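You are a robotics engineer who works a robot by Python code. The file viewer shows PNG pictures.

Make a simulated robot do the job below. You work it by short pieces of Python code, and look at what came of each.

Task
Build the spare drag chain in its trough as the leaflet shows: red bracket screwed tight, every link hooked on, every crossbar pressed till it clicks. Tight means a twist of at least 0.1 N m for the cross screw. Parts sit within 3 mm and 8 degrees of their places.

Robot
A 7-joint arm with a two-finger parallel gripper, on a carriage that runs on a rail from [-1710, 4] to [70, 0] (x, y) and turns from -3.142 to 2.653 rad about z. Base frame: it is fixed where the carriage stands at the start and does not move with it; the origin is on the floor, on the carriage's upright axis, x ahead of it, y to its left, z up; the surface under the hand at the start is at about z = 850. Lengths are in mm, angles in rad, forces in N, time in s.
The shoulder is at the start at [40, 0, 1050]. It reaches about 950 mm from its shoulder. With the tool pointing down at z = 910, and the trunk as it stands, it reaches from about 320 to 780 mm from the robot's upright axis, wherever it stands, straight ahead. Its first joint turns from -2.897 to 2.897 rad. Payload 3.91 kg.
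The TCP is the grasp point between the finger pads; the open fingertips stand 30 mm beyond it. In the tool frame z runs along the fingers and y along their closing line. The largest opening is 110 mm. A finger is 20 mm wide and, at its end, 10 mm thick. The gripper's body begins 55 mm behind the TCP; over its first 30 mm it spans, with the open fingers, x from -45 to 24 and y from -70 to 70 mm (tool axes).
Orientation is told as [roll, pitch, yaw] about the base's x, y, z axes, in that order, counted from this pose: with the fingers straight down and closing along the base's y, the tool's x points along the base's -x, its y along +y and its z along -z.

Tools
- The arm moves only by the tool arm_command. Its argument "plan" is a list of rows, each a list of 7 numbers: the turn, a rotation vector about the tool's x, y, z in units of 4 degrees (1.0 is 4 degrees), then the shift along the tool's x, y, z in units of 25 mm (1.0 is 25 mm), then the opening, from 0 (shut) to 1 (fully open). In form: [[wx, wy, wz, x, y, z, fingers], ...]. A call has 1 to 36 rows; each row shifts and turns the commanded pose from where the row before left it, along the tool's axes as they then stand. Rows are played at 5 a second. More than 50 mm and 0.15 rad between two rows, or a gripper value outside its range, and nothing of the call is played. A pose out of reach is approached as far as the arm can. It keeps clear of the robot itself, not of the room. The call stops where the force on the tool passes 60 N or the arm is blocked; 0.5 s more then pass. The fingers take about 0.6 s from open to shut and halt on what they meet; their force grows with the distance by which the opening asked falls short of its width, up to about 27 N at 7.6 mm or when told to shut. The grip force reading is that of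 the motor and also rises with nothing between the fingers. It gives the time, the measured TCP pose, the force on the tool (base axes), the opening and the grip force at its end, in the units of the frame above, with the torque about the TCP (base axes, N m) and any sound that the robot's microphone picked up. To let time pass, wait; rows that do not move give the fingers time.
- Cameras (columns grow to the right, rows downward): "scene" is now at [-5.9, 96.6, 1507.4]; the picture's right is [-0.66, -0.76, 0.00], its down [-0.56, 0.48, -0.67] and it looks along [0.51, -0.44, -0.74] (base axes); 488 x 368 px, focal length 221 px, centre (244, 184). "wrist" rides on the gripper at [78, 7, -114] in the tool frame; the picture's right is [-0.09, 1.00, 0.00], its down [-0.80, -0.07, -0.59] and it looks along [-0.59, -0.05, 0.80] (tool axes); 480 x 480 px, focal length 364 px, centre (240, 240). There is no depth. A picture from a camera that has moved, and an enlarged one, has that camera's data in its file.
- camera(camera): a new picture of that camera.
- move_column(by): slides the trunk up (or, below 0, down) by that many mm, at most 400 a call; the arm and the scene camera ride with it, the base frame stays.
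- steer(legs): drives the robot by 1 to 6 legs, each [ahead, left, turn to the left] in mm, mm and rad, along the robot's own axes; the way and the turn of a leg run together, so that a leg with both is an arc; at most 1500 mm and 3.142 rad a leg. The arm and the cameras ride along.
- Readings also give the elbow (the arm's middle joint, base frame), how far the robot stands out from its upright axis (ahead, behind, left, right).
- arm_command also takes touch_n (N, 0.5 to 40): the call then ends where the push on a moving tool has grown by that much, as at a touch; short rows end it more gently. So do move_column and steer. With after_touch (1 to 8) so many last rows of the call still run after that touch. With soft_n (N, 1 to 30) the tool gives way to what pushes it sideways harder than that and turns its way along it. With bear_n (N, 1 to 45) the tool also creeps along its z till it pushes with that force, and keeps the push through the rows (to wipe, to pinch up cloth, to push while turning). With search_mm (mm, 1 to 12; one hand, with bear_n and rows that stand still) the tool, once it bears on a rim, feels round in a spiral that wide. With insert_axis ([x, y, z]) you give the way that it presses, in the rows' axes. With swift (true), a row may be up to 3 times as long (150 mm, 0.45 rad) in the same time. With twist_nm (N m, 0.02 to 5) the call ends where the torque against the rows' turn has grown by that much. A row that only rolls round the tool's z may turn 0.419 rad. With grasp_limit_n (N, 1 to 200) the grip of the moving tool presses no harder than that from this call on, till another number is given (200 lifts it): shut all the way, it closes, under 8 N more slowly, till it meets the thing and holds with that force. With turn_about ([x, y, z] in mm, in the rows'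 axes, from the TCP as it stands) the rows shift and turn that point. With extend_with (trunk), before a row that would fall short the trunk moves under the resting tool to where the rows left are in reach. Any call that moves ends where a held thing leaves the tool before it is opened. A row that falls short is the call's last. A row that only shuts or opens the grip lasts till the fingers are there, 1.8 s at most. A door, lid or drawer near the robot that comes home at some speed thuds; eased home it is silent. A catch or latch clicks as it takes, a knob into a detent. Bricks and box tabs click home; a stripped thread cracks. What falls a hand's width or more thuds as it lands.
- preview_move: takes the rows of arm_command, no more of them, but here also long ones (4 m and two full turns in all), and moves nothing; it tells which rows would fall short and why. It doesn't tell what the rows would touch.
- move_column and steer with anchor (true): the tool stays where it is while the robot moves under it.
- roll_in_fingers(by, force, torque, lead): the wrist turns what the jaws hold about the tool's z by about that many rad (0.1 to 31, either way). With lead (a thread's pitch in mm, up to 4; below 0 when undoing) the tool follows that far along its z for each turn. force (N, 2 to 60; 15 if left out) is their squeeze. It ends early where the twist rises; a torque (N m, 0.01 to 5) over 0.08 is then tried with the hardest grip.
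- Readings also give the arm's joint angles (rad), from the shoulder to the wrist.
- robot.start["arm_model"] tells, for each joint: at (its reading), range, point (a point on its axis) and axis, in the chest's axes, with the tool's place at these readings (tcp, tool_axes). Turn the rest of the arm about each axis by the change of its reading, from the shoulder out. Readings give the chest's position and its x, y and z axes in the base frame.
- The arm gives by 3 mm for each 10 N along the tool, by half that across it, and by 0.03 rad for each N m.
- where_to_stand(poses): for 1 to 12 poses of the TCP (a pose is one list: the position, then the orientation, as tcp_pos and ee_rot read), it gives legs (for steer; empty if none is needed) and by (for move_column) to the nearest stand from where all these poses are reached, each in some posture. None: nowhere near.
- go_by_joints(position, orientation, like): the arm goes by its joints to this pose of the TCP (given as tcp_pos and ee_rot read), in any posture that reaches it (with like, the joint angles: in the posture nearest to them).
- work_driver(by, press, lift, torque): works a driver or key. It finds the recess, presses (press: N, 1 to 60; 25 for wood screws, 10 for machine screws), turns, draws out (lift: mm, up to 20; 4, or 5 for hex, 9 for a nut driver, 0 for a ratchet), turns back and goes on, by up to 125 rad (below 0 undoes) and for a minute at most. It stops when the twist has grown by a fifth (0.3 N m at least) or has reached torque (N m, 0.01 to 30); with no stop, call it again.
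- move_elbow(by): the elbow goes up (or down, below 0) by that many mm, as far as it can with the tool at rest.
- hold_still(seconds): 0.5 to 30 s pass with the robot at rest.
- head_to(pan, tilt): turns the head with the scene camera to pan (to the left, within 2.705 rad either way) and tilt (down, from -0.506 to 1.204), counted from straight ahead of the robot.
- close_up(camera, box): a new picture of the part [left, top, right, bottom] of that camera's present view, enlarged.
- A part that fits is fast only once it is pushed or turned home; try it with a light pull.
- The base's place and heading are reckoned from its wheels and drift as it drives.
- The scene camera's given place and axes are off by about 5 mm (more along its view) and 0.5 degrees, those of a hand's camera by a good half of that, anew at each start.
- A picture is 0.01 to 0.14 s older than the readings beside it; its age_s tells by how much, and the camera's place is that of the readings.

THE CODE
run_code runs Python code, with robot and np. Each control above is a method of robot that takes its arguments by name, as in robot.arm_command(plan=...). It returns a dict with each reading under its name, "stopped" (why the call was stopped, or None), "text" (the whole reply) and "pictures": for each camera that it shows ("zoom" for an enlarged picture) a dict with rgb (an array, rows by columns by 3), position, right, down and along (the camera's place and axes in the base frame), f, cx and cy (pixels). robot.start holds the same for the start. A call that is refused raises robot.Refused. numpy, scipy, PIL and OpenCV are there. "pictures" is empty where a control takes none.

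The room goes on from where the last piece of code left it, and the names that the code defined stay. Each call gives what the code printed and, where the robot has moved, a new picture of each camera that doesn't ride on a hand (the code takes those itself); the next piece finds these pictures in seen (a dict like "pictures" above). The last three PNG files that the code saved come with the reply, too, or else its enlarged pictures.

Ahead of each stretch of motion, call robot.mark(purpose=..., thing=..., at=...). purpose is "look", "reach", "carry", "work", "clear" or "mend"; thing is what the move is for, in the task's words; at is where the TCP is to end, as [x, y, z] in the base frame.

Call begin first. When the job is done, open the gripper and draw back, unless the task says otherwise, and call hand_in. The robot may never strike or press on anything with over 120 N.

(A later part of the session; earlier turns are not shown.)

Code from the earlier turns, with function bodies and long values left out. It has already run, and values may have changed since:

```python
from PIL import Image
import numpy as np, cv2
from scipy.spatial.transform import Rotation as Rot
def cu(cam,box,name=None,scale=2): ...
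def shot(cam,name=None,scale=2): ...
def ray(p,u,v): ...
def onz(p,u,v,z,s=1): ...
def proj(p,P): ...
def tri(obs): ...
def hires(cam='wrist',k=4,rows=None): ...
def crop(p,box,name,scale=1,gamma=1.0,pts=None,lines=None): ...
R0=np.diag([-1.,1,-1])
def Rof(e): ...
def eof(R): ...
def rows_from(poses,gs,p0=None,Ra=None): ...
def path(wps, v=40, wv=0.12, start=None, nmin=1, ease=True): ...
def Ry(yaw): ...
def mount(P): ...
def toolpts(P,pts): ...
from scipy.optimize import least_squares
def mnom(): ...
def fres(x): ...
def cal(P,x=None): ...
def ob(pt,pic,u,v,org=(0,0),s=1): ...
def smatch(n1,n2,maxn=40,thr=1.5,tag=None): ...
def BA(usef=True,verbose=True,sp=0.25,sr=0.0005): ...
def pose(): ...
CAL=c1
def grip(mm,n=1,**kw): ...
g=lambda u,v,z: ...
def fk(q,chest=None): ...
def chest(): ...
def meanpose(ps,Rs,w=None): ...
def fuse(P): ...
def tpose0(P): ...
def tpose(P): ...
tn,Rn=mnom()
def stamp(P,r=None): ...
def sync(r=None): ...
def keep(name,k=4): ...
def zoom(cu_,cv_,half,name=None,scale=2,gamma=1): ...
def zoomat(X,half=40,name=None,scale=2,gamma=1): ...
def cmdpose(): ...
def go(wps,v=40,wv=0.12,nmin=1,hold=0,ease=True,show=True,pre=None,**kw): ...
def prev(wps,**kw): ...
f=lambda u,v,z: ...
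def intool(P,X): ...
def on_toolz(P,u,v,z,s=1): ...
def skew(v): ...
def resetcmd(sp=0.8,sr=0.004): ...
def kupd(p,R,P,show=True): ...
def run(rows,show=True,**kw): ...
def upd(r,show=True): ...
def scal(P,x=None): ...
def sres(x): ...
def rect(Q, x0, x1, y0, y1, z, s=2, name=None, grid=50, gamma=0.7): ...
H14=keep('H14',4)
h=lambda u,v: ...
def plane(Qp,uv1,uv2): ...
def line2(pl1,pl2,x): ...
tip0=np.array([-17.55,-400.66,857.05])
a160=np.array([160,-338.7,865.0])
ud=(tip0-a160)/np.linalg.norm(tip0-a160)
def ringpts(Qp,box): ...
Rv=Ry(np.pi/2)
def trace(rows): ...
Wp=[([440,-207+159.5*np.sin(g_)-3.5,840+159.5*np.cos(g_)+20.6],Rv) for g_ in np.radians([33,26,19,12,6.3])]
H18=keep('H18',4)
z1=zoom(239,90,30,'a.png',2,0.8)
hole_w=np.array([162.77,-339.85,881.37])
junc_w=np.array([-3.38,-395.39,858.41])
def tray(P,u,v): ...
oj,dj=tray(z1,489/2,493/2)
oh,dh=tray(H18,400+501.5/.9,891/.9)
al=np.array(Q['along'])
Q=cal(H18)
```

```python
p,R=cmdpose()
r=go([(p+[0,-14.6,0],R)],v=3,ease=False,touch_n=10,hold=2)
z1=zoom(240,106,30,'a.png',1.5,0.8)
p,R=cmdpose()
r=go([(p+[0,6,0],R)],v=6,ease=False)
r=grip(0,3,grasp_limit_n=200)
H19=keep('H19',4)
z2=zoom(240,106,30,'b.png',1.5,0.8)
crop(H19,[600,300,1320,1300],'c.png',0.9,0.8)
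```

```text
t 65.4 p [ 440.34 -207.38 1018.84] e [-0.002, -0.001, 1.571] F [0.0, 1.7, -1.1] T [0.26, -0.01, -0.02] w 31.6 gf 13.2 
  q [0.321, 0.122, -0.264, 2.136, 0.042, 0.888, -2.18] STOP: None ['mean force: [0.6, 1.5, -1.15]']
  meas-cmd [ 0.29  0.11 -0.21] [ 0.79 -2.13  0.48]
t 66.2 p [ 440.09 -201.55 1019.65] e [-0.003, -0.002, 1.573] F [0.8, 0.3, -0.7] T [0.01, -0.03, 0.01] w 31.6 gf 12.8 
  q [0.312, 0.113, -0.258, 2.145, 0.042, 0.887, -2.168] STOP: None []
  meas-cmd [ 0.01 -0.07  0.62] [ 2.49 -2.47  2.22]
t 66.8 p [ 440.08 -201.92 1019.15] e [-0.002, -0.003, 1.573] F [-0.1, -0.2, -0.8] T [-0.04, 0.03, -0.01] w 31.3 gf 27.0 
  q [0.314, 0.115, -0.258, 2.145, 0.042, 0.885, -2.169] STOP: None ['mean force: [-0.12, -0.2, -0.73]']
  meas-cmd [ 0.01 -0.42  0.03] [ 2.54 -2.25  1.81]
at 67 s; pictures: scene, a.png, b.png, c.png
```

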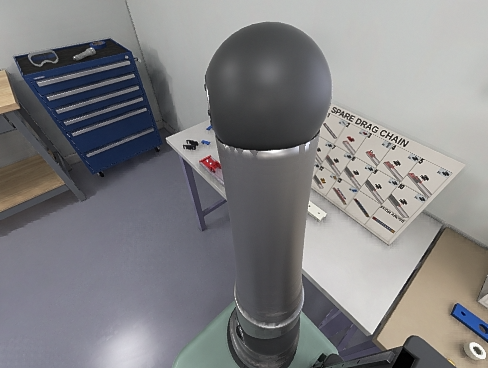

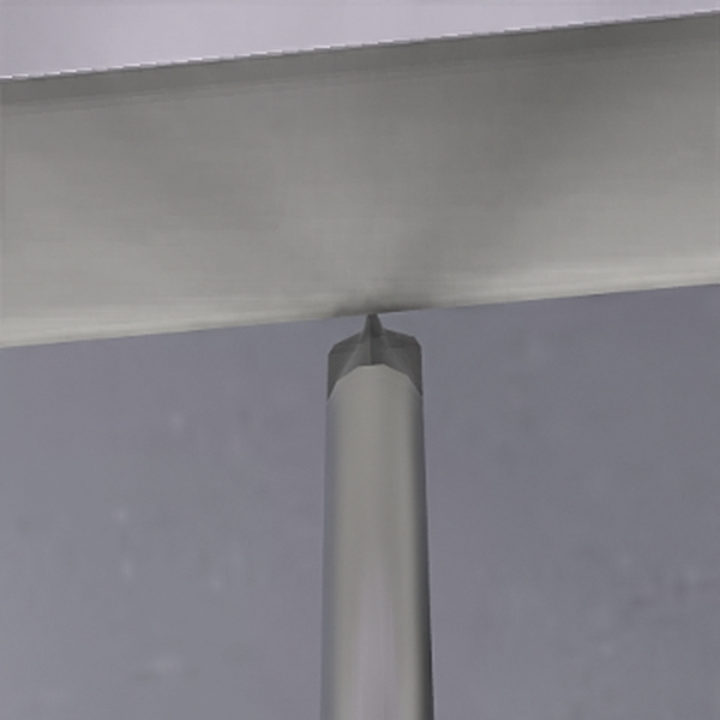

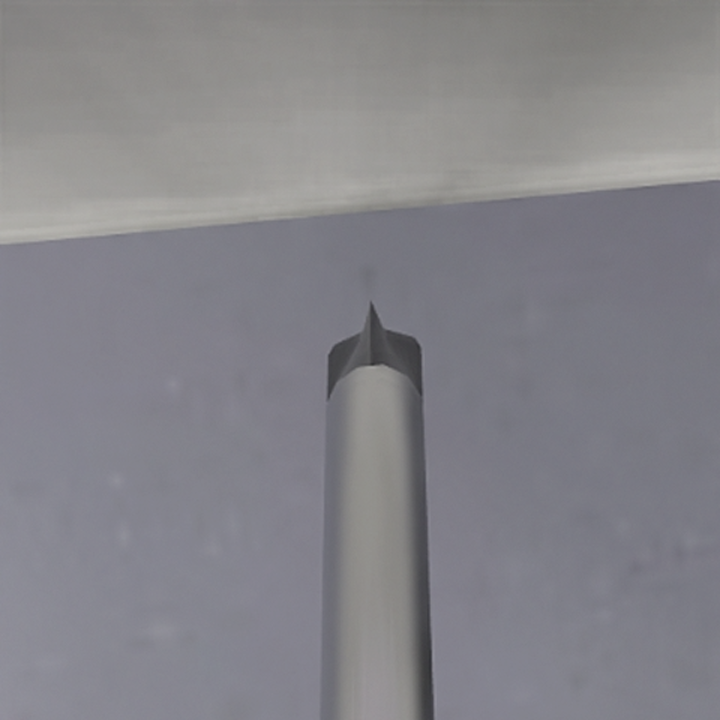

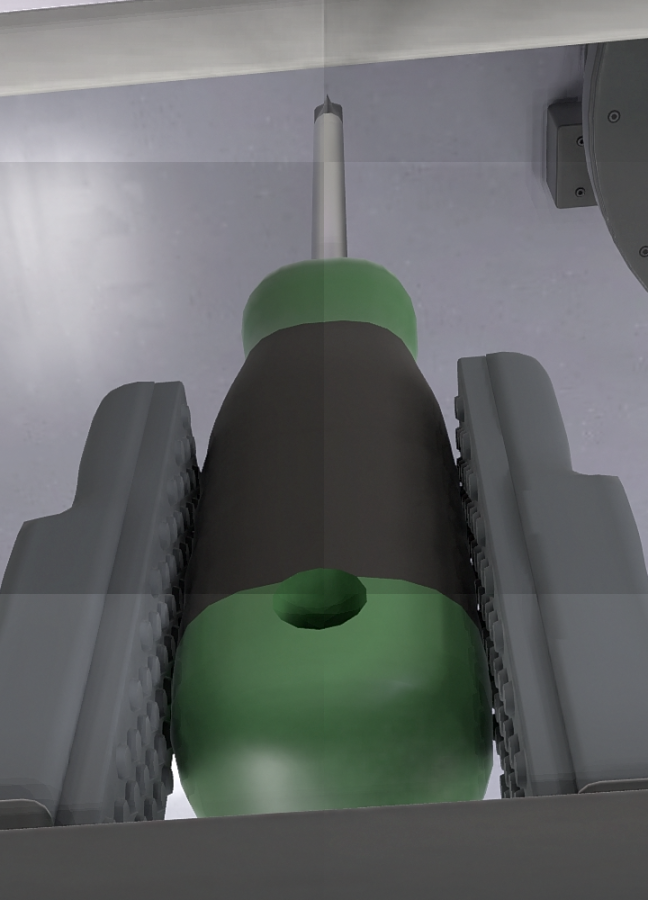

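```python
def drvfit(Pz,uvj,Ph,uvh,zs=(158,160,162,164)):
    oj,dj=tray(Pz,*uvj); oh,dh=tray(Ph,*uvh)
    for zj in zs:
        J=oj+dj*(zj-oj[2])/dj[2]
        Hh=oh+least_squares(lambda t:[np.linalg.norm(oh+t[0]*dh-J)-np.hypot(176,16.4)],[120]).x[0]*dh
        ang=np.arctan2(J[0]-Hh[0],J[2]-Hh[2])+np.arctan2(16.4,176)
        print(zj,J,Hh,'ang',np.degrees(ang).round(2),'x@20',(J[0]-(J[2]-20)*np.tan(ang)).round(2),'tip',J+15.2*np.array([np.sin(ang),0,np.cos(ang)]),'px/mm hole',(1457/((Hh-oj)@Rn[:,2])).round(2))
drvfit(z2,(375/1.5,409/1.5),H19,(600+321/.9,300+599/.9)); print('hole dia px',(367-275)/.9)
p,R=cmdpose()
Wd=[(p+[0,2,50],R),([600,-240,1085],Ry(0.7)),([721.7,-259.3,1068],Ry(0))]
prev(Wd)
```

```text
158 [ -0.25   0.49 158.  ] [ 11.26   0.4  -18.39] ang 1.59 x@20 -4.08 tip [  0.18   0.49 173.19] px/mm hole 12.31
160 [ -0.85   0.44 160.  ] [  9.81   0.27 -16.44] ang 1.87 x@20 -5.41 tip [ -0.36   0.44 175.19] px/mm hole 12.06
162 [ -1.45   0.39 162.  ] [  8.36   0.13 -14.49] ang 2.14 x@20 -6.76 tip [ -0.89   0.39 177.19] px/mm hole 11.82
164 [ -2.06   0.34 164.  ] [  6.91  -0.01 -12.53] ang 2.41 x@20 -8.13 tip [ -1.42   0.34 179.19] px/mm hole 11.6
hole dia px 102.22222222222221
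17 every row is in reach
at 67 s; pictures: scene
```

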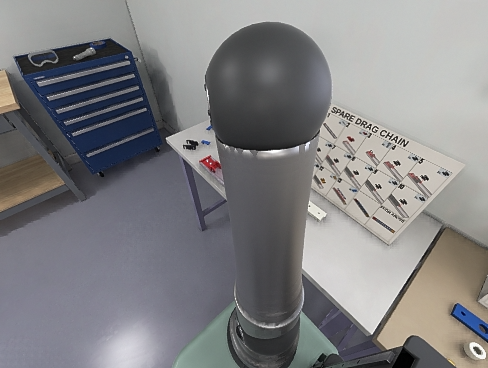

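```python
TIP=np.array([-0.5,0.4,175.5])
robot.mark(purpose='carry',thing='screwdriver',at=[695.8,-259.3,1059])
p,R=cmdpose()
tgt=np.array([695.8,-259.3,875.7+9])-Rv@TIP
r=go([(p+[6,1,55],R),([600,-245,1092],Rv),(tgt+[-6,0,18],Rv),(tgt,Rv)],v=38)
z2=zoom(240,104,30,'a.png',2,0.8)
sz=cu('scene',[185,140,245,185],'b.png',1.5)
```

```text
t 69.4 p [ 695.23 -260.58 1059.83] e [-0.002, -0.003, 1.573] F [-0.5, -0.8, -0.8] T [-0.01, -0.02, -0.01] w 31.3 gf 26.4 
  q [0.328, 0.719, -0.178, 1.094, 0.122, 1.339, -2.063] STOP: None []
  meas-cmd [-0.97 -0.78 -0.37] [ 2.77 -1.71  1.79]
at 69 s; pictures: scene, a.png, b.png
```

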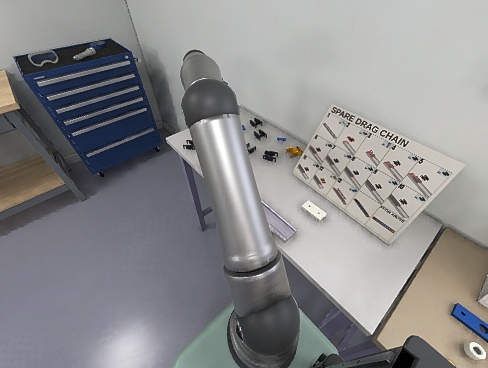

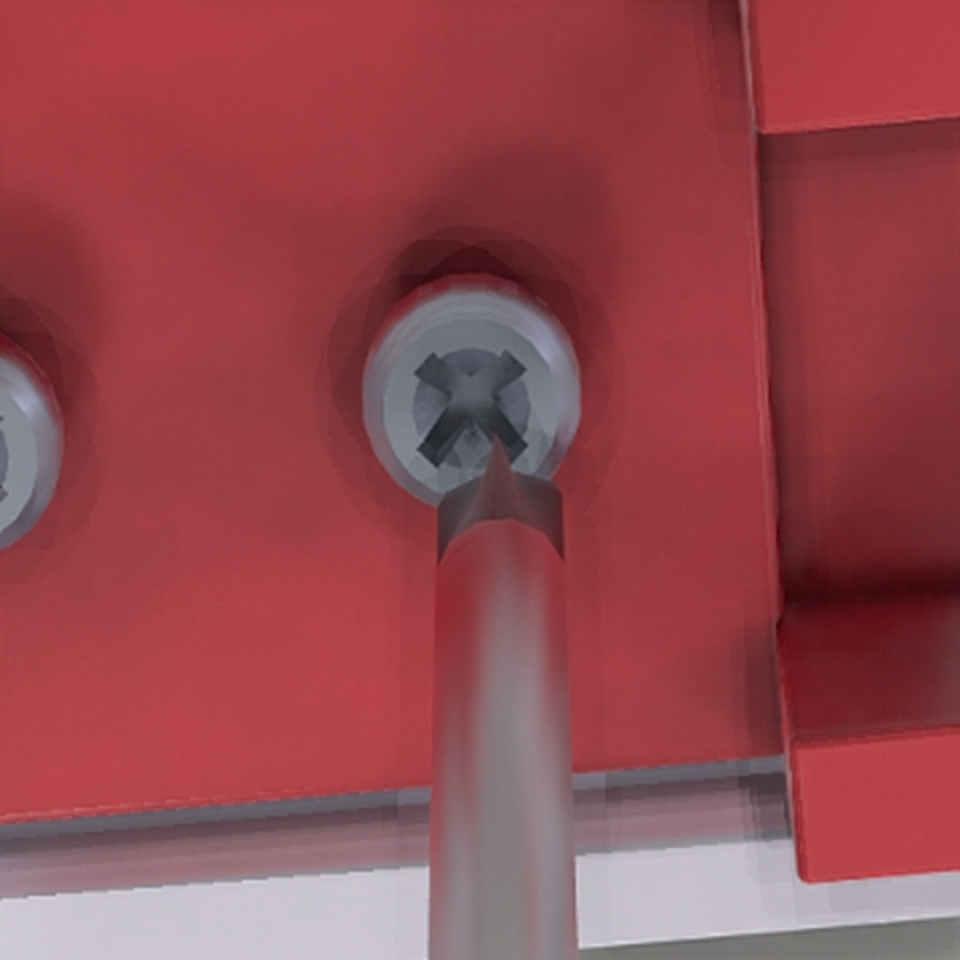

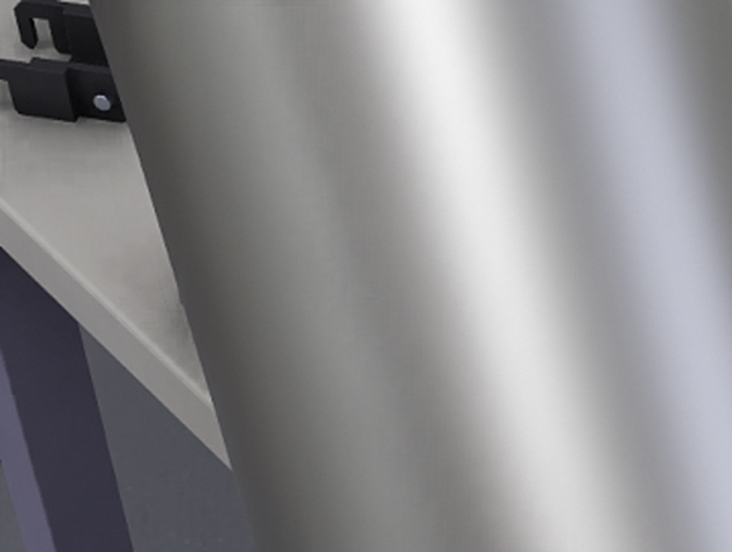

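```python
Z=cal(z2);p,R=pose()
sc=onz(Z,471,408,875.7,2); oj,dj=tray(z2,501/2,578/2); J=oj+dj*(160.3-oj[2])/dj[2]
print(sc,J,p+R@TIP)
H20=keep('H20',4); crop(H20,[500,100,1400,800],'a.png',1.3,0.8)
```

```text
[ 696.39 -260.26  875.7 ] [ -0.98   0.48 160.3 ] [ 695.13 -259.6   884.33]
at 69 s; pictures: a.png
```

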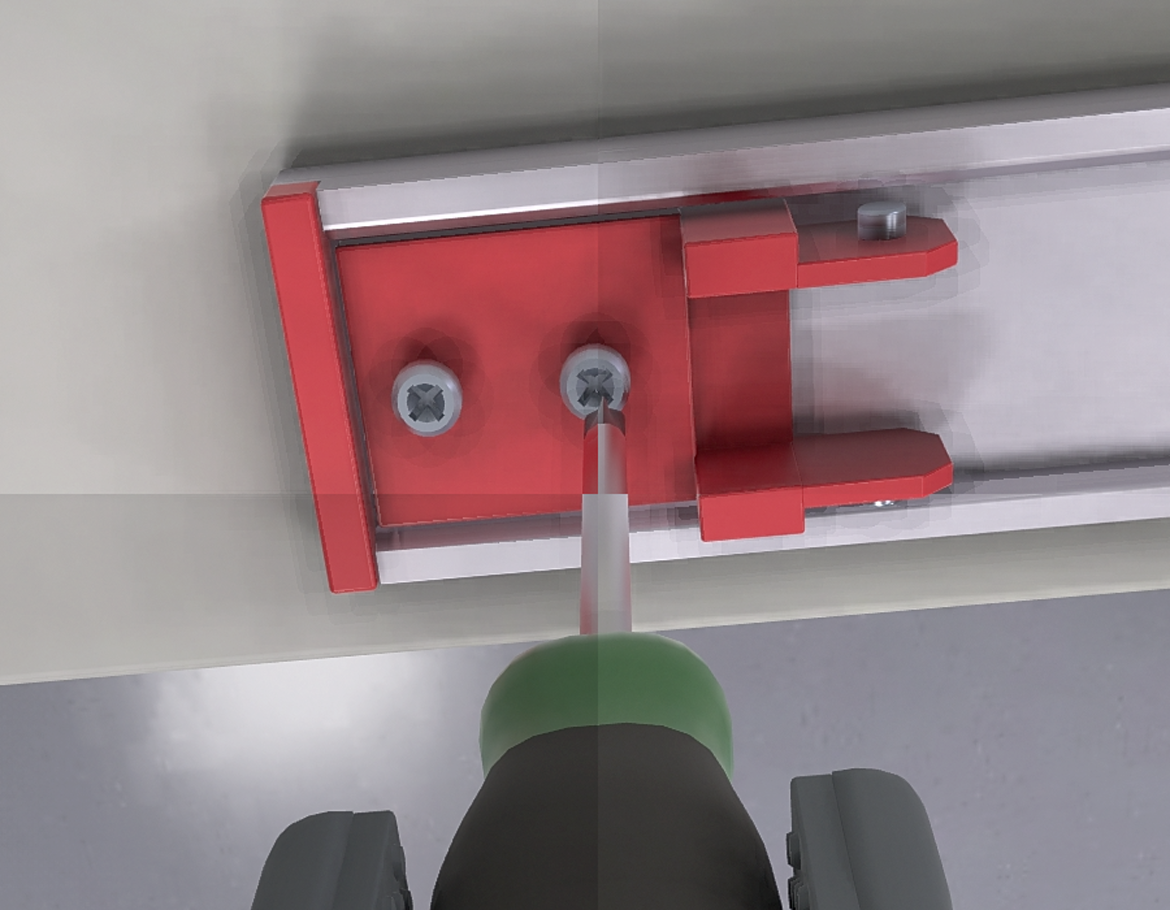

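```python
d=sc-(p+R@TIP); d[2]=-3.2
p,R=cmdpose()
r=go([(p+d,R)],v=3,ease=False)
robot.mark(purpose='work',thing='cross screw',at=[696,-260,1045])
r=upd(robot.work_driver(by=45,press=10,lift=4,torque=0.2)); resetcmd(1.5,0.005)
print(r['text'])
H21=keep('H21',4); crop(H21,[500,100,1400,1300],'a.png',0.9,0.8)
```

```text
t 70.1 p [ 696.92 -260.35 1057.78] e [-0.002, -0.004, 1.573] F [-0.1, -0.3, -1.4] T [-0.01, -0.01, 0.0] w 31.3 gf 26.8 
  q [0.328, 0.724, -0.176, 1.089, 0.124, 1.337, -2.063] STOP: None []
  meas-cmd [-0.44  0.25  0.81] [ 3.39 -2.28  2.51]
t 131.8 p [ 696.38 -259.49 1052.77] e [-0.002, 0.012, -3.073] F [0.1, 0.2, -1.3] T [-0.04, 0.01, -0.04] w 31.3 gf 26.5 
  q [0.028, 0.827, -0.784, 1.119, 0.565, 1.389, 2.342] STOP: None ['turned: 17.418']
time_s: 131.8
tcp_pos: [696.3, -260.1, 1053.1]
ee_rot: [-0.002, 0.012, -3.074]
ft_force: [0.1, 0.2, -1.3]
torque: [-0.04, 0.01, -0.04]
width: 31.3
gripper_force: 26.5
joint angles: [0.028, 0.827, -0.784, 1.119, 0.565, 1.389, 2.342]
elbow: [413.0, -34.0, 1291.9]
trunk travel left (down, up): [-496.0, 94.0]
robot x, y, heading: [72.5, -2.9, -0.006]
stands out: [722.0, 1995.0, 232.0, 318.0]
chest position: [75.4, -0.2, 1051.7]
chest axes: [[1.0, 0.0, 0.0], [0.0, 1.0, 0.0], [0.0, 0.0, 1.0]]
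head pan, tilt: [-0.716, 0.831]
turned: 17.418
at 132 s; pictures: scene, a.png
```

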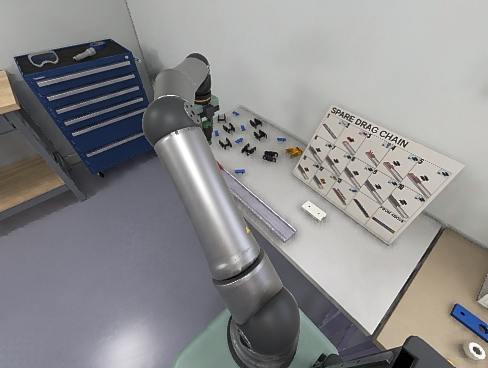

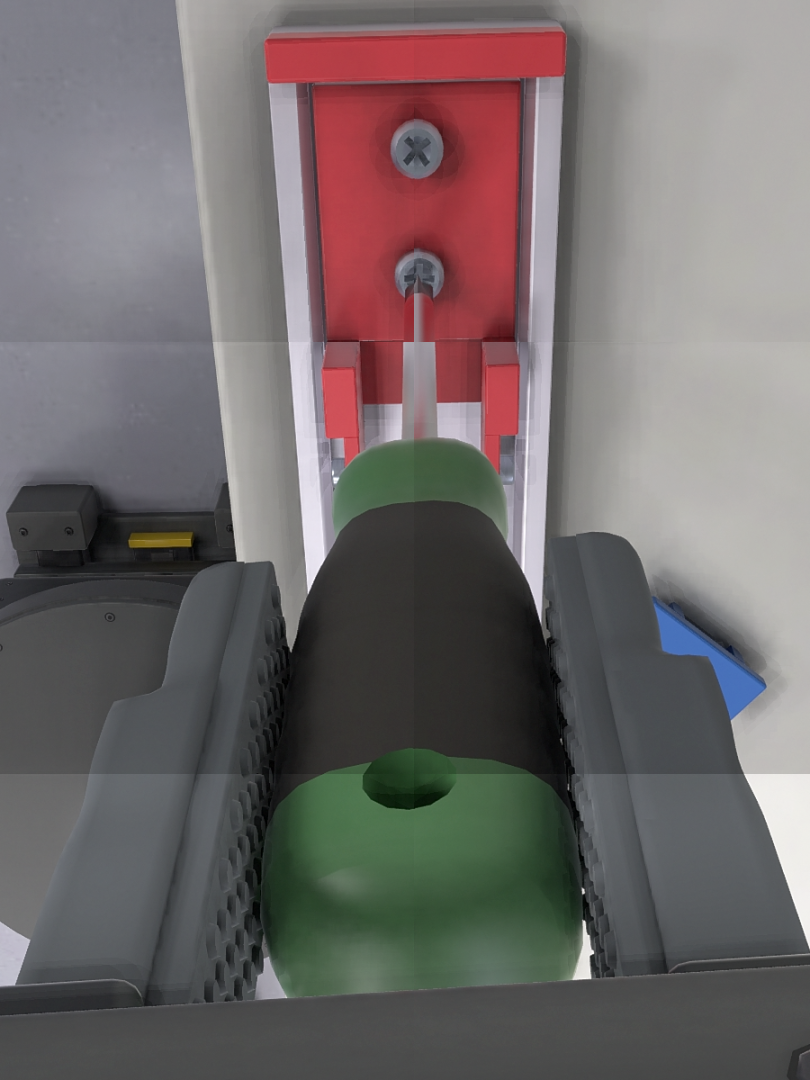

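```python
r=upd(robot.work_driver(by=25,press=10,lift=4,torque=0.2)); resetcmd(1.5,0.005)
print(r['stopped'])
H22=keep('H22',4); crop(H22,[500,100,1400,1300],'a.png',0.9,0.8)
```

```text
t 156.6 p [ 694.74 -260.96 1048.46] e [0.008, 0.023, -1.121] F [1.0, 0.4, 0.5] T [-0.03, -0.06, -0.11] w 31.3 gf 26.5 
  q [0.258, 0.749, -0.325, 1.103, 0.246, 1.337, 0.56] STOP: the twist has grown ['turned: 7.679', 'stopped: the twist has grown']
the twist has grown
at 157 s; pictures: scene, a.png
```

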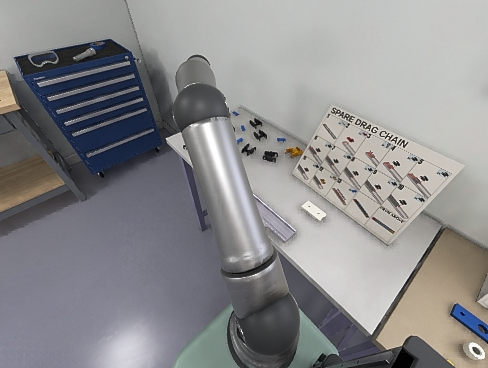

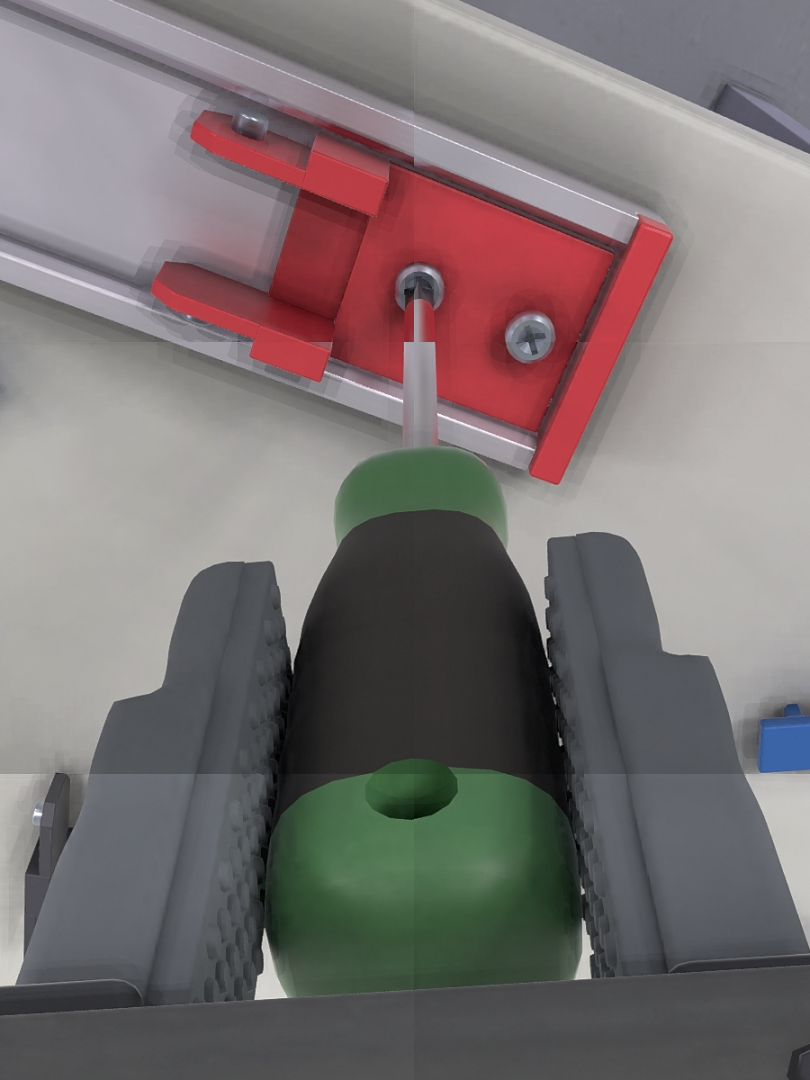

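```python
r=upd(robot.arm_command(plan=[[0,0,0,0,0,0,0]]*3,bear_n=10)); resetcmd(1.5,0.005)
t0=r['torque'][2]
r=upd(robot.arm_command(plan=[[0,0,0.2,0,0,0,0]]*30,bear_n=10,twist_nm=float(0.2-min(t0,0)))); resetcmd(1.5,0.005)
print(r['text'])
```

```text
t 157.4 p [ 695.07 -260.81 1048.36] e [0.01, 0.02, -1.121] F [-0.6, 0.9, 9.5] T [0.04, 0.0, -0.06] w 31.3 gf 26.5 
  q [0.257, 0.747, -0.325, 1.108, 0.246, 1.332, 0.56] STOP: None ['mean force: [0.25, 0.41, 6.38]']
t 161.2 p [ 696.26 -258.79 1047.9 ] e [0.002, 0.018, -1.32] F [-0.3, 0.3, 0.3] T [-0.04, 0.03, 0.14] w 31.3 gf 26.7 
  q [0.23, 0.752, -0.367, 1.107, 0.269, 1.337, 0.749] STOP: stopped in row 17: the torque grew by the amount asked; the commanded pose is now the meas []
time_s: 161.2
tcp_pos: [696.6, -260.0, 1048.0]
ee_rot: [0.002, 0.017, -1.321]
ft_force: [-0.3, 0.3, 0.3]
torque: [-0.04, 0.03, 0.14]
width: 31.3
gripper_force: 26.7
joint angles: [0.23, 0.752, -0.367, 1.107, 0.269, 1.337, 0.749]
elbow: [391.9, -78.6, 1303.2]
joints allow a turn about the tool's z of: [2.443, -4.189]
trunk travel left (down, up): [-497.0, 93.0]
robot x, y, heading: [72.5, -2.9, -0.006]
stands out: [682.0, 1995.0, 232.0, 317.0]
chest position: [74.4, -0.6, 1051.5]
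chest axes: [[1.0, 0.0, 0.0], [0.0, 1.0, 0.0], [0.0, 0.0, 1.0]]
head pan, tilt: [-0.716, 0.831]
stopped in row 17: the torque grew by the amount asked; the commanded pose is now the measured one
at 161 s; pictures: scene
```

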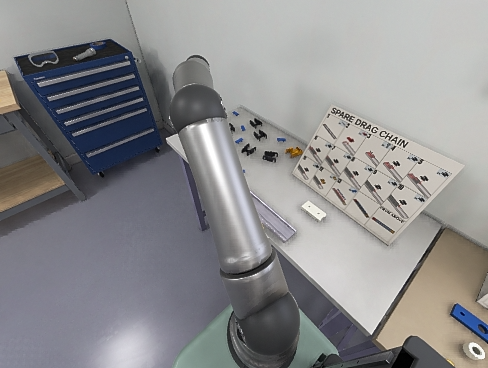

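```python
resetcmd(0.8,0.003)
robot.mark(purpose='carry',thing='screwdriver',at=[721.8,-259.5,1060])
p,R=cmdpose(); Rw=Ry(-1.3); TIP=np.array([-0.8,0.4,177.5])
tgt=np.array([721.8,-259.5,875.7+6.5])-Rw@TIP
r=go([(p-R[:,2]*13,R),(tgt+[-8,0,3],Rw),(tgt,Rw)],v=8,ease=False)
z2=zoom(240,104,30,'a.png',2,0.8)
H23=keep('H23',4); crop(H23,[500,100,1400,1300],'b.png',0.9,0.8)
```

```text
t 162.7 p [ 720.85 -259.74 1059.62] e [0.001, 0.001, -1.3] F [-0.6, 0.2, -1.3] T [-0.01, -0.03, -0.01] w 31.3 gf 26.5 
  q [0.239, 0.819, -0.36, 0.951, 0.265, 1.41, 0.766] STOP: None []
  meas-cmd [-0.35 -0.91 -0.08] [ 1.33 -0.41 -0.44]
at 163 s; pictures: scene, a.png, b.png
```

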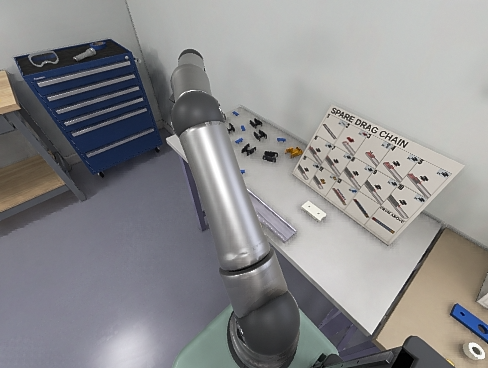

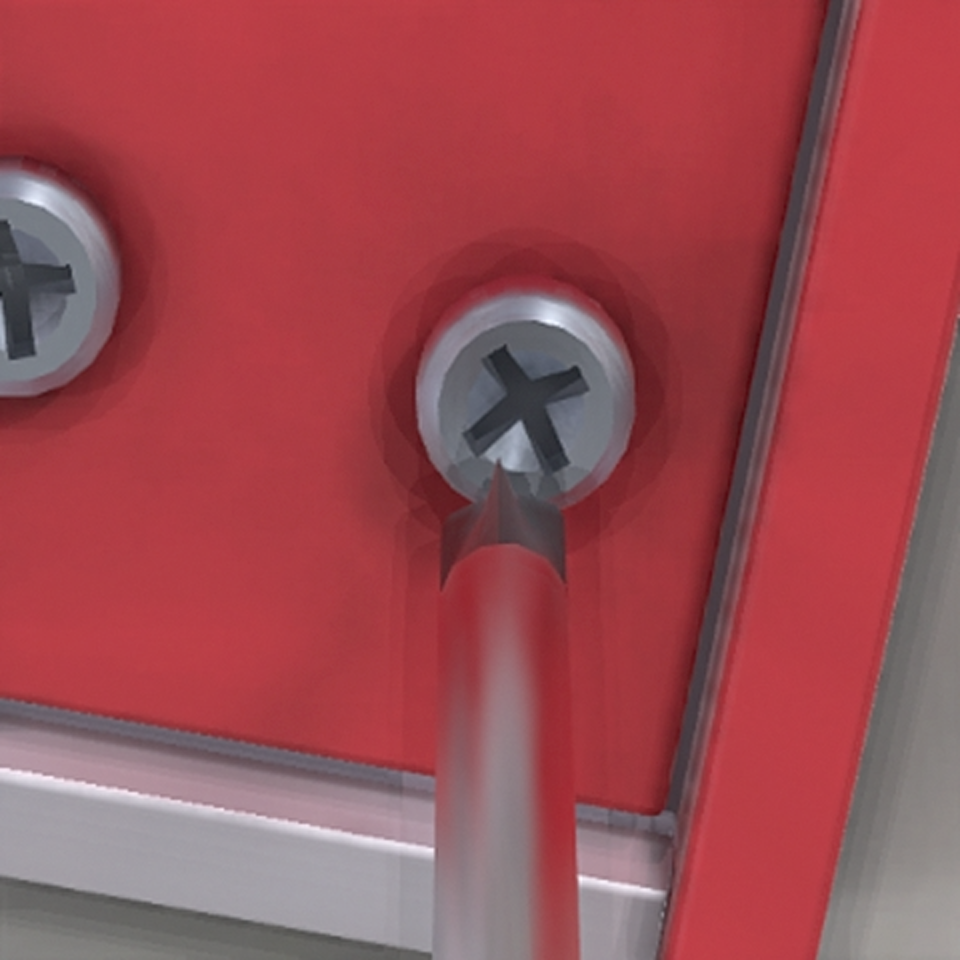

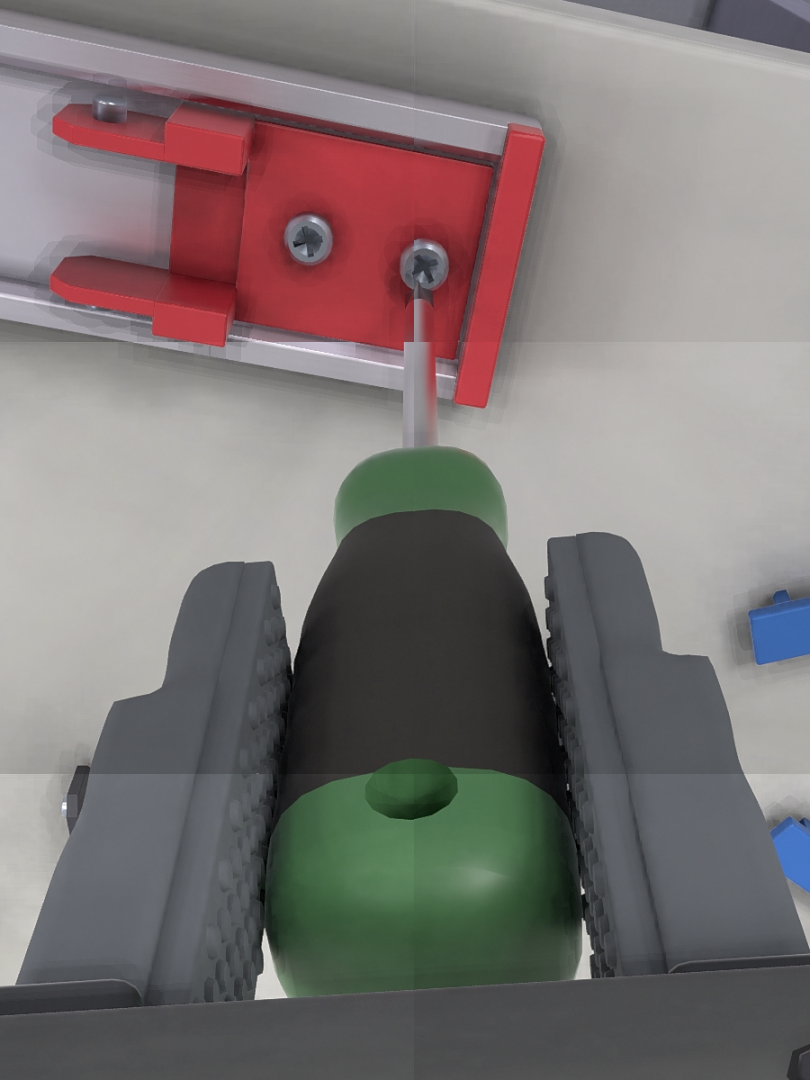

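```python
Z=cal(z2);p,R=pose()
sc=onz(Z,526,409,875.7,2); oj,dj=tray(z2,504/2,604/2); J=oj+dj*(161.5-oj[2])/dj[2]
TIP=J+[0.5,0,15.2]; print(sc,J,p+R@TIP)
d=sc-(p+R@TIP); d[2]=-1.5
p,R=cmdpose()
r=go([(p+d,R)],v=3,ease=False)
robot.mark(purpose='work',thing='cross screw',at=[722,-260,1048])
r=upd(robot.work_driver(by=45,press=10,lift=4,torque=0.2)); resetcmd(1.5,0.005)
H24=keep('H24',4); crop(H24,[500,100,1400,1300],'a.png',0.9,0.8)
```

```text
[ 722.73 -259.05  875.7 ] [ -2.54   0.48 161.5 ] [ 721.93 -261.34  882.92]
t 163.1 p [ 722.26 -257.93 1058.05] e [0.001, 0.001, -1.3] F [-0.8, -1.0, -1.1] T [0.0, -0.02, 0.0] w 31.3 gf 26.6 
  q [0.237, 0.822, -0.36, 0.949, 0.265, 1.408, 0.77] STOP: None []
  meas-cmd [ 0.46 -0.87 -0.11] [ 0.27 -0.33  0.12]
t 219.1 p [ 722.08 -258.85 1054.97] e [0.001, 0.027, -2.905] F [-0.3, 0.8, -0.5] T [0.03, 0.02, -0.01] w 31.3 gf 27.1 
  q [0.138, 0.843, -0.583, 0.986, 0.449, 1.4, 2.281] STOP: None ['turned: 17.942']
at 219 s; pictures: scene, a.png
```

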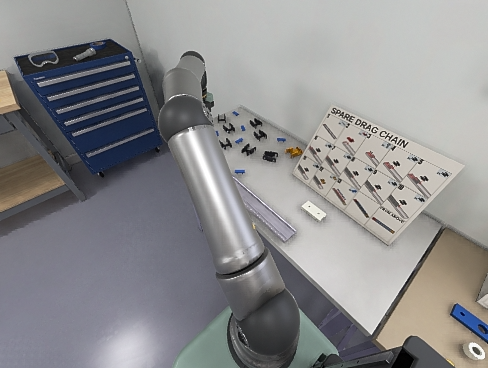

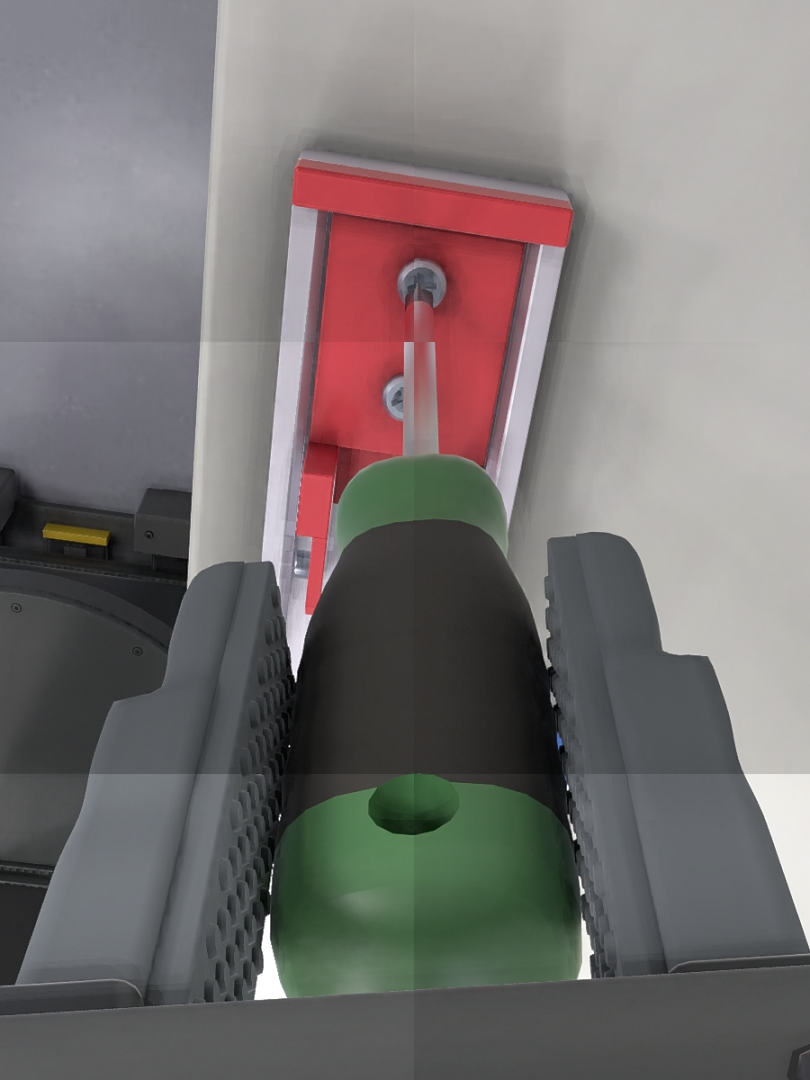

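```python
z2=zoom(240,104,30,'a.png',1.5,0.8)
ims=[crop(P,[760,850,1200,1240],None,1.1,0.7) for P in (H19,H23,H24)]
Image.fromarray(np.hstack(ims)).save('b.png')
for P,j,hh in [(H19,None,(600+321/.9,300+599/.9)),(H23,None,(500+411.5/.9,100+789/.9)),(H24,None,(500+414/.9,100+803.5/.9))]:
    drvfit(P,{id(H19):(600+329/.9,300+124/.9),id(H23):(500+419.5/.9,100+312/.9),id(H24):(500+420/.9,100+314/.9)}[id(P)],P,hh,zs=(159,161,163))
sz=cu('scene',[175,70,245,150],'c.png',1.5)
```

```text
159 [ -0.09   0.61 159.  ] [ 10.55   0.34 -17.44] ang 1.87 x@20 -4.63 tip [  0.4    0.61 174.19] px/mm hole 12.19
161 [ -0.7    0.56 161.  ] [  9.11   0.2  -15.49] ang 2.15 x@20 -5.98 tip [ -0.13   0.56 176.19] px/mm hole 11.95
163 [ -1.3    0.51 163.  ] [  7.65   0.06 -13.54] ang 2.42 x@20 -7.34 tip [ -0.65   0.51 178.19] px/mm hole 11.71
159 [ -1.71   0.57 159.  ] [  9.39   0.28 -17.41] ang 1.72 x@20 -5.89 tip [ -1.25   0.57 174.19] px/mm hole 12.12
161 [ -2.32   0.52 161.  ] [  7.92   0.14 -15.47] ang 2.0 x@20 -7.25 tip [ -1.79   0.52 176.19] px/mm hole 11.88
163 [ -2.93   0.47 163.  ] [  6.45  -0.   -13.51] ang 2.28 x@20 -8.63 tip [ -2.33   0.47 178.19] px/mm hole 11.64
159 [ -2.12   0.63 159.  ] [  7.75   0.36 -17.49] ang 2.12 x@20 -7.27 tip [ -1.56   0.63 174.19] px/mm hole 12.03
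161 [ -2.74   0.59 161.  ] [  6.24   0.22 -15.53] ang 2.41 x@20 -8.67 tip [ -2.1    0.59 176.19] px/mm hole 11.79
163 [ -3.35   0.54 163.  ] [  4.73   0.08 -13.58] ang 2.7 x@20 -10.1 tip [ -2.64   0.54 178.18] px/mm hole 11.55
at 219 s; pictures: a.png, b.png, c.png
```

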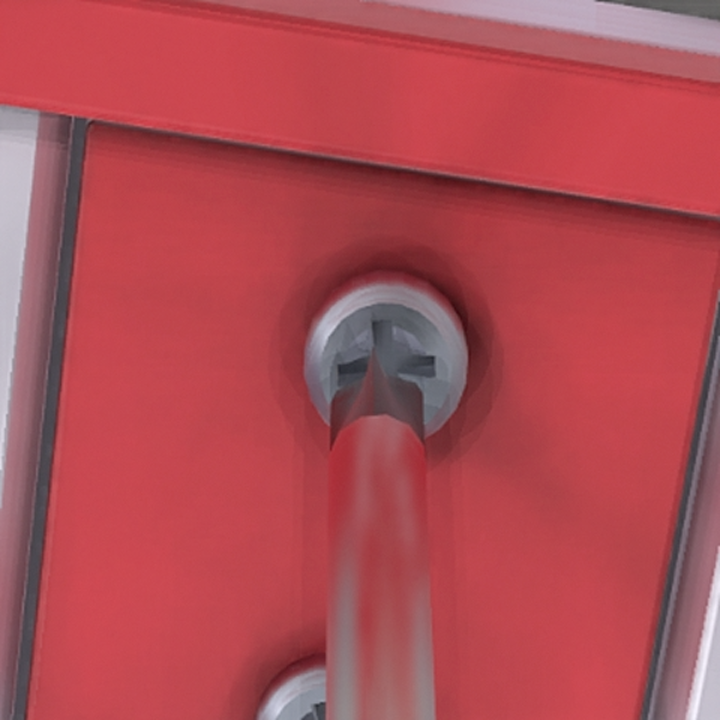

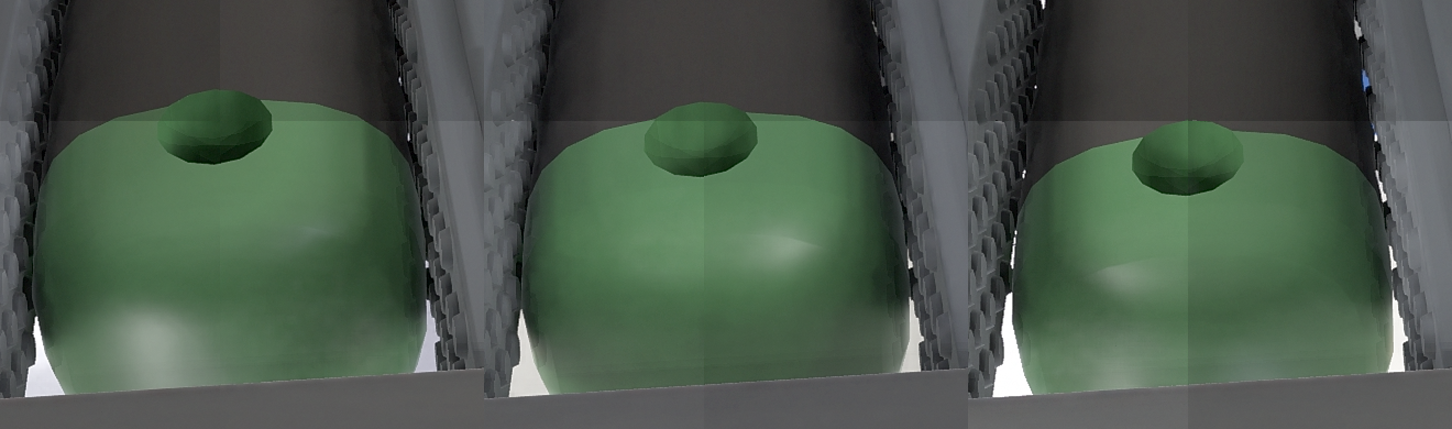

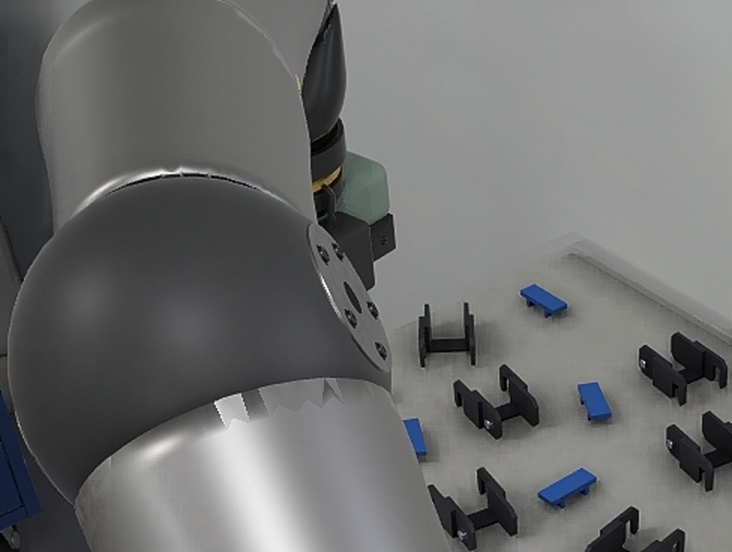

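```python
r=upd(robot.work_driver(by=20,press=10,lift=4,torque=0.25)); resetcmd(1.5,0.005)
H25=keep('H25',4); crop(H25,[500,100,1400,1300],'a.png',0.9,0.8)
```

```text
t 240.5 p [ 721.48 -259.24 1048.71] e [0.006, 0.021, -1.235] F [-0.1, 1.1, 1.1] T [0.13, 0.06, -0.05] w 31.3 gf 26.3 
  q [0.288, 0.822, -0.265, 0.955, 0.215, 1.396, 0.726] STOP: the twist has grown ['turned: 7.924', 'stopped: the twist has grown']
at 241 s; pictures: scene, a.png
```

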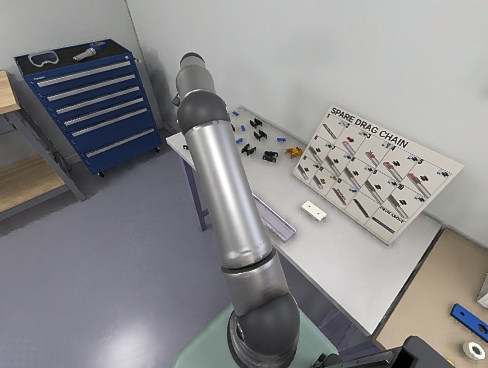

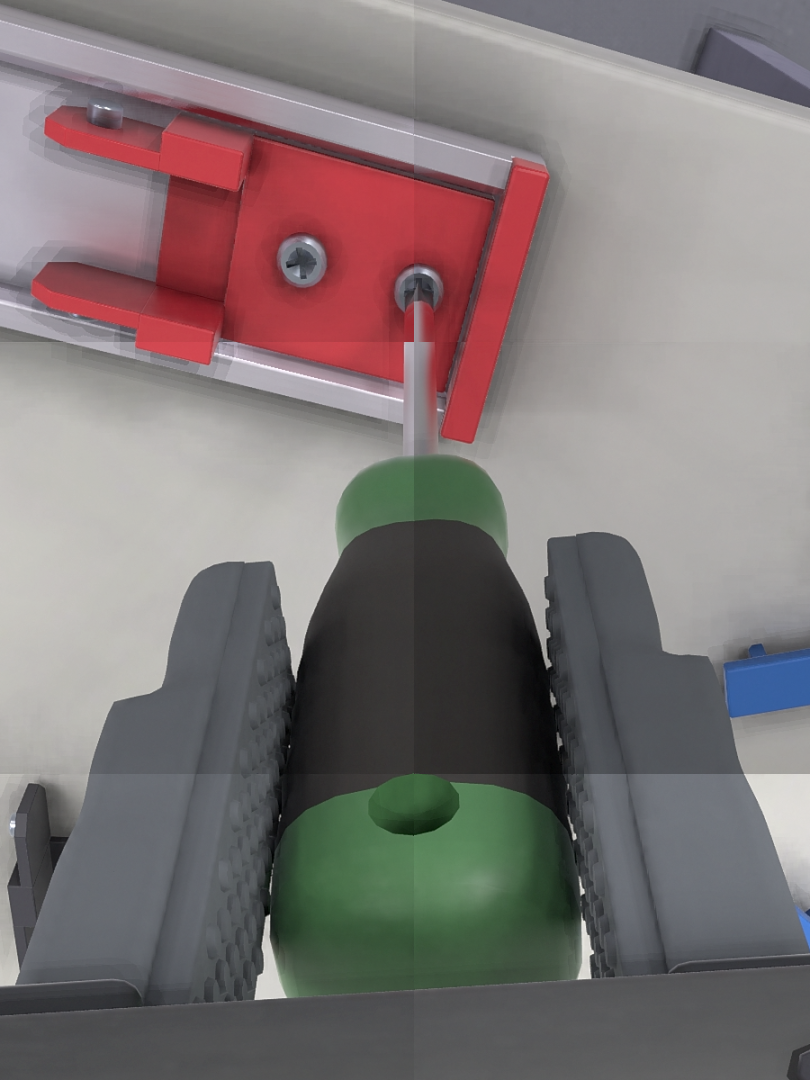

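```python
TIP=np.array([-2.0,0.55,176.0])
def Rlean(theta,az,spin): return Rot.from_euler('z',az).as_matrix()@Rot.from_euler('y',-theta).as_matrix()@R0@Rot.from_euler('z',spin).as_matrix()
SH=np.array([114.8,0,1052.])
def wristd(p,R): return np.linalg.norm(p-205*R[:,2]-SH)
def tipw(t,R): return (np.array(t,float)-R@TIP,R)
def foot(p,R,z=860):
    Q=dict(position=p+R@(tn+CAL[:3]),f=364.2,cx=240,cy=240);Q['right'],Q['down'],Q['along']=(R@Rn).T
    return np.array([onz(Q,u,v,z)[:2] for u,v in [(0,0),(240,0),(480,0),(480,280),(240,180),(0,300)]]).round(0).tolist()
p,R=cmdpose()
for t,thd,sp in [([930,-520,930],48,2.3),([930,-520,930],48,2.8),([900,-500,960],45,2.5)]:
    Rr=Rlean(np.radians(thd),-0.57,sp);pp,_=tipw(t,Rr);print(pp,wristd(pp,Rr),foot(pp,Rr))
    prev([(p-R[:,2]*15,R),tipw([780,-330,930],Rlean(0.3,-0.45,1.3)),(pp,Rr)])
for D in (736,739,742):
    Rr=Rlean(np.radians(58),-0.62,2.3); w=SH+D*np.array([np.cos(-0.62),np.sin(-0.62),0]); pp=w+205*Rr[:,2]
    print(D,pp+Rr@TIP); prev([(p-R[:,2]*15,R),tipw([780,-330,930],Rlean(0.3,-0.45,1.3)),(pp,Rr)])
```

```text
[ 821.41 -448.19 1048.45] 697.3392144457124 [[1000.0, -359.0], [1073.0, -562.0], [1242.0, -1036.0], [770.0, -1005.0], [888.0, -560.0], [784.0, -362.0]]
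18 every row is in reach
[ 821.48 -449.03 1049.03] 697.9574224965233 [[1126.0, -373.0], [1076.0, -595.0], [1009.0, -893.0], [711.0, -714.0], [893.0, -518.0], [864.0, -295.0]]
22 every row is in reach
[ 796.87 -431.95 1085.35] 685.963641352999 [[1032.0, -335.0], [1060.0, -565.0], [1108.0, -972.0], [693.0, -877.0], [861.0, -533.0], [777.0, -304.0]]
19 every row is in reach
736 [ 975.31 -616.61  849.32]
19 every row is in reach
739 [ 977.75 -618.35  849.32]
19 every row is in reach
742 [ 980.19 -620.09  849.32]
19 every row is in reach
at 241 s; pictures: scene
```

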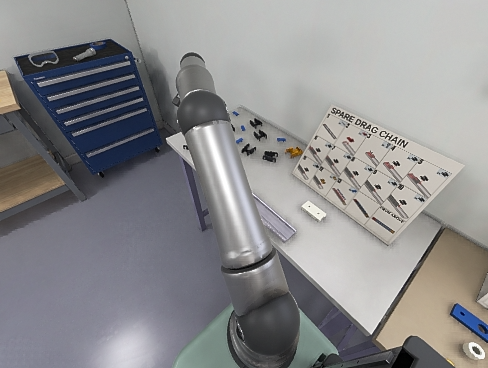

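```python
robot.mark(purpose='reach',thing='far links and crossbars',at=[797,-432,1085])
p,R=cmdpose()
Rr=Rlean(np.radians(45),-0.57,2.5)
r=go([(p-R[:,2]*18,R),tipw([780,-330,935],Rlean(0.3,-0.45,1.4)),tipw([900,-500,950],Rr)],v=35)
H26=keep('H26',6)
crop(H26,[0,0,2880,1900],'a.png',0.5,0.7)
```

```text
t 244.8 p [ 797.23 -432.08 1075.26] e [0.542, 0.602, -2.891] F [-0.3, 0.0, -1.4] T [0.03, 0.04, 0.0] w 31.3 gf 26.3 
  q [0.307, 0.883, -0.546, 1.019, 0.7, 0.581, 2.115] STOP: None []
  meas-cmd [ 0.36 -0.13 -0.1 ] [-2.64  0.1   5.75]
at 245 s; pictures: scene, a.png
```

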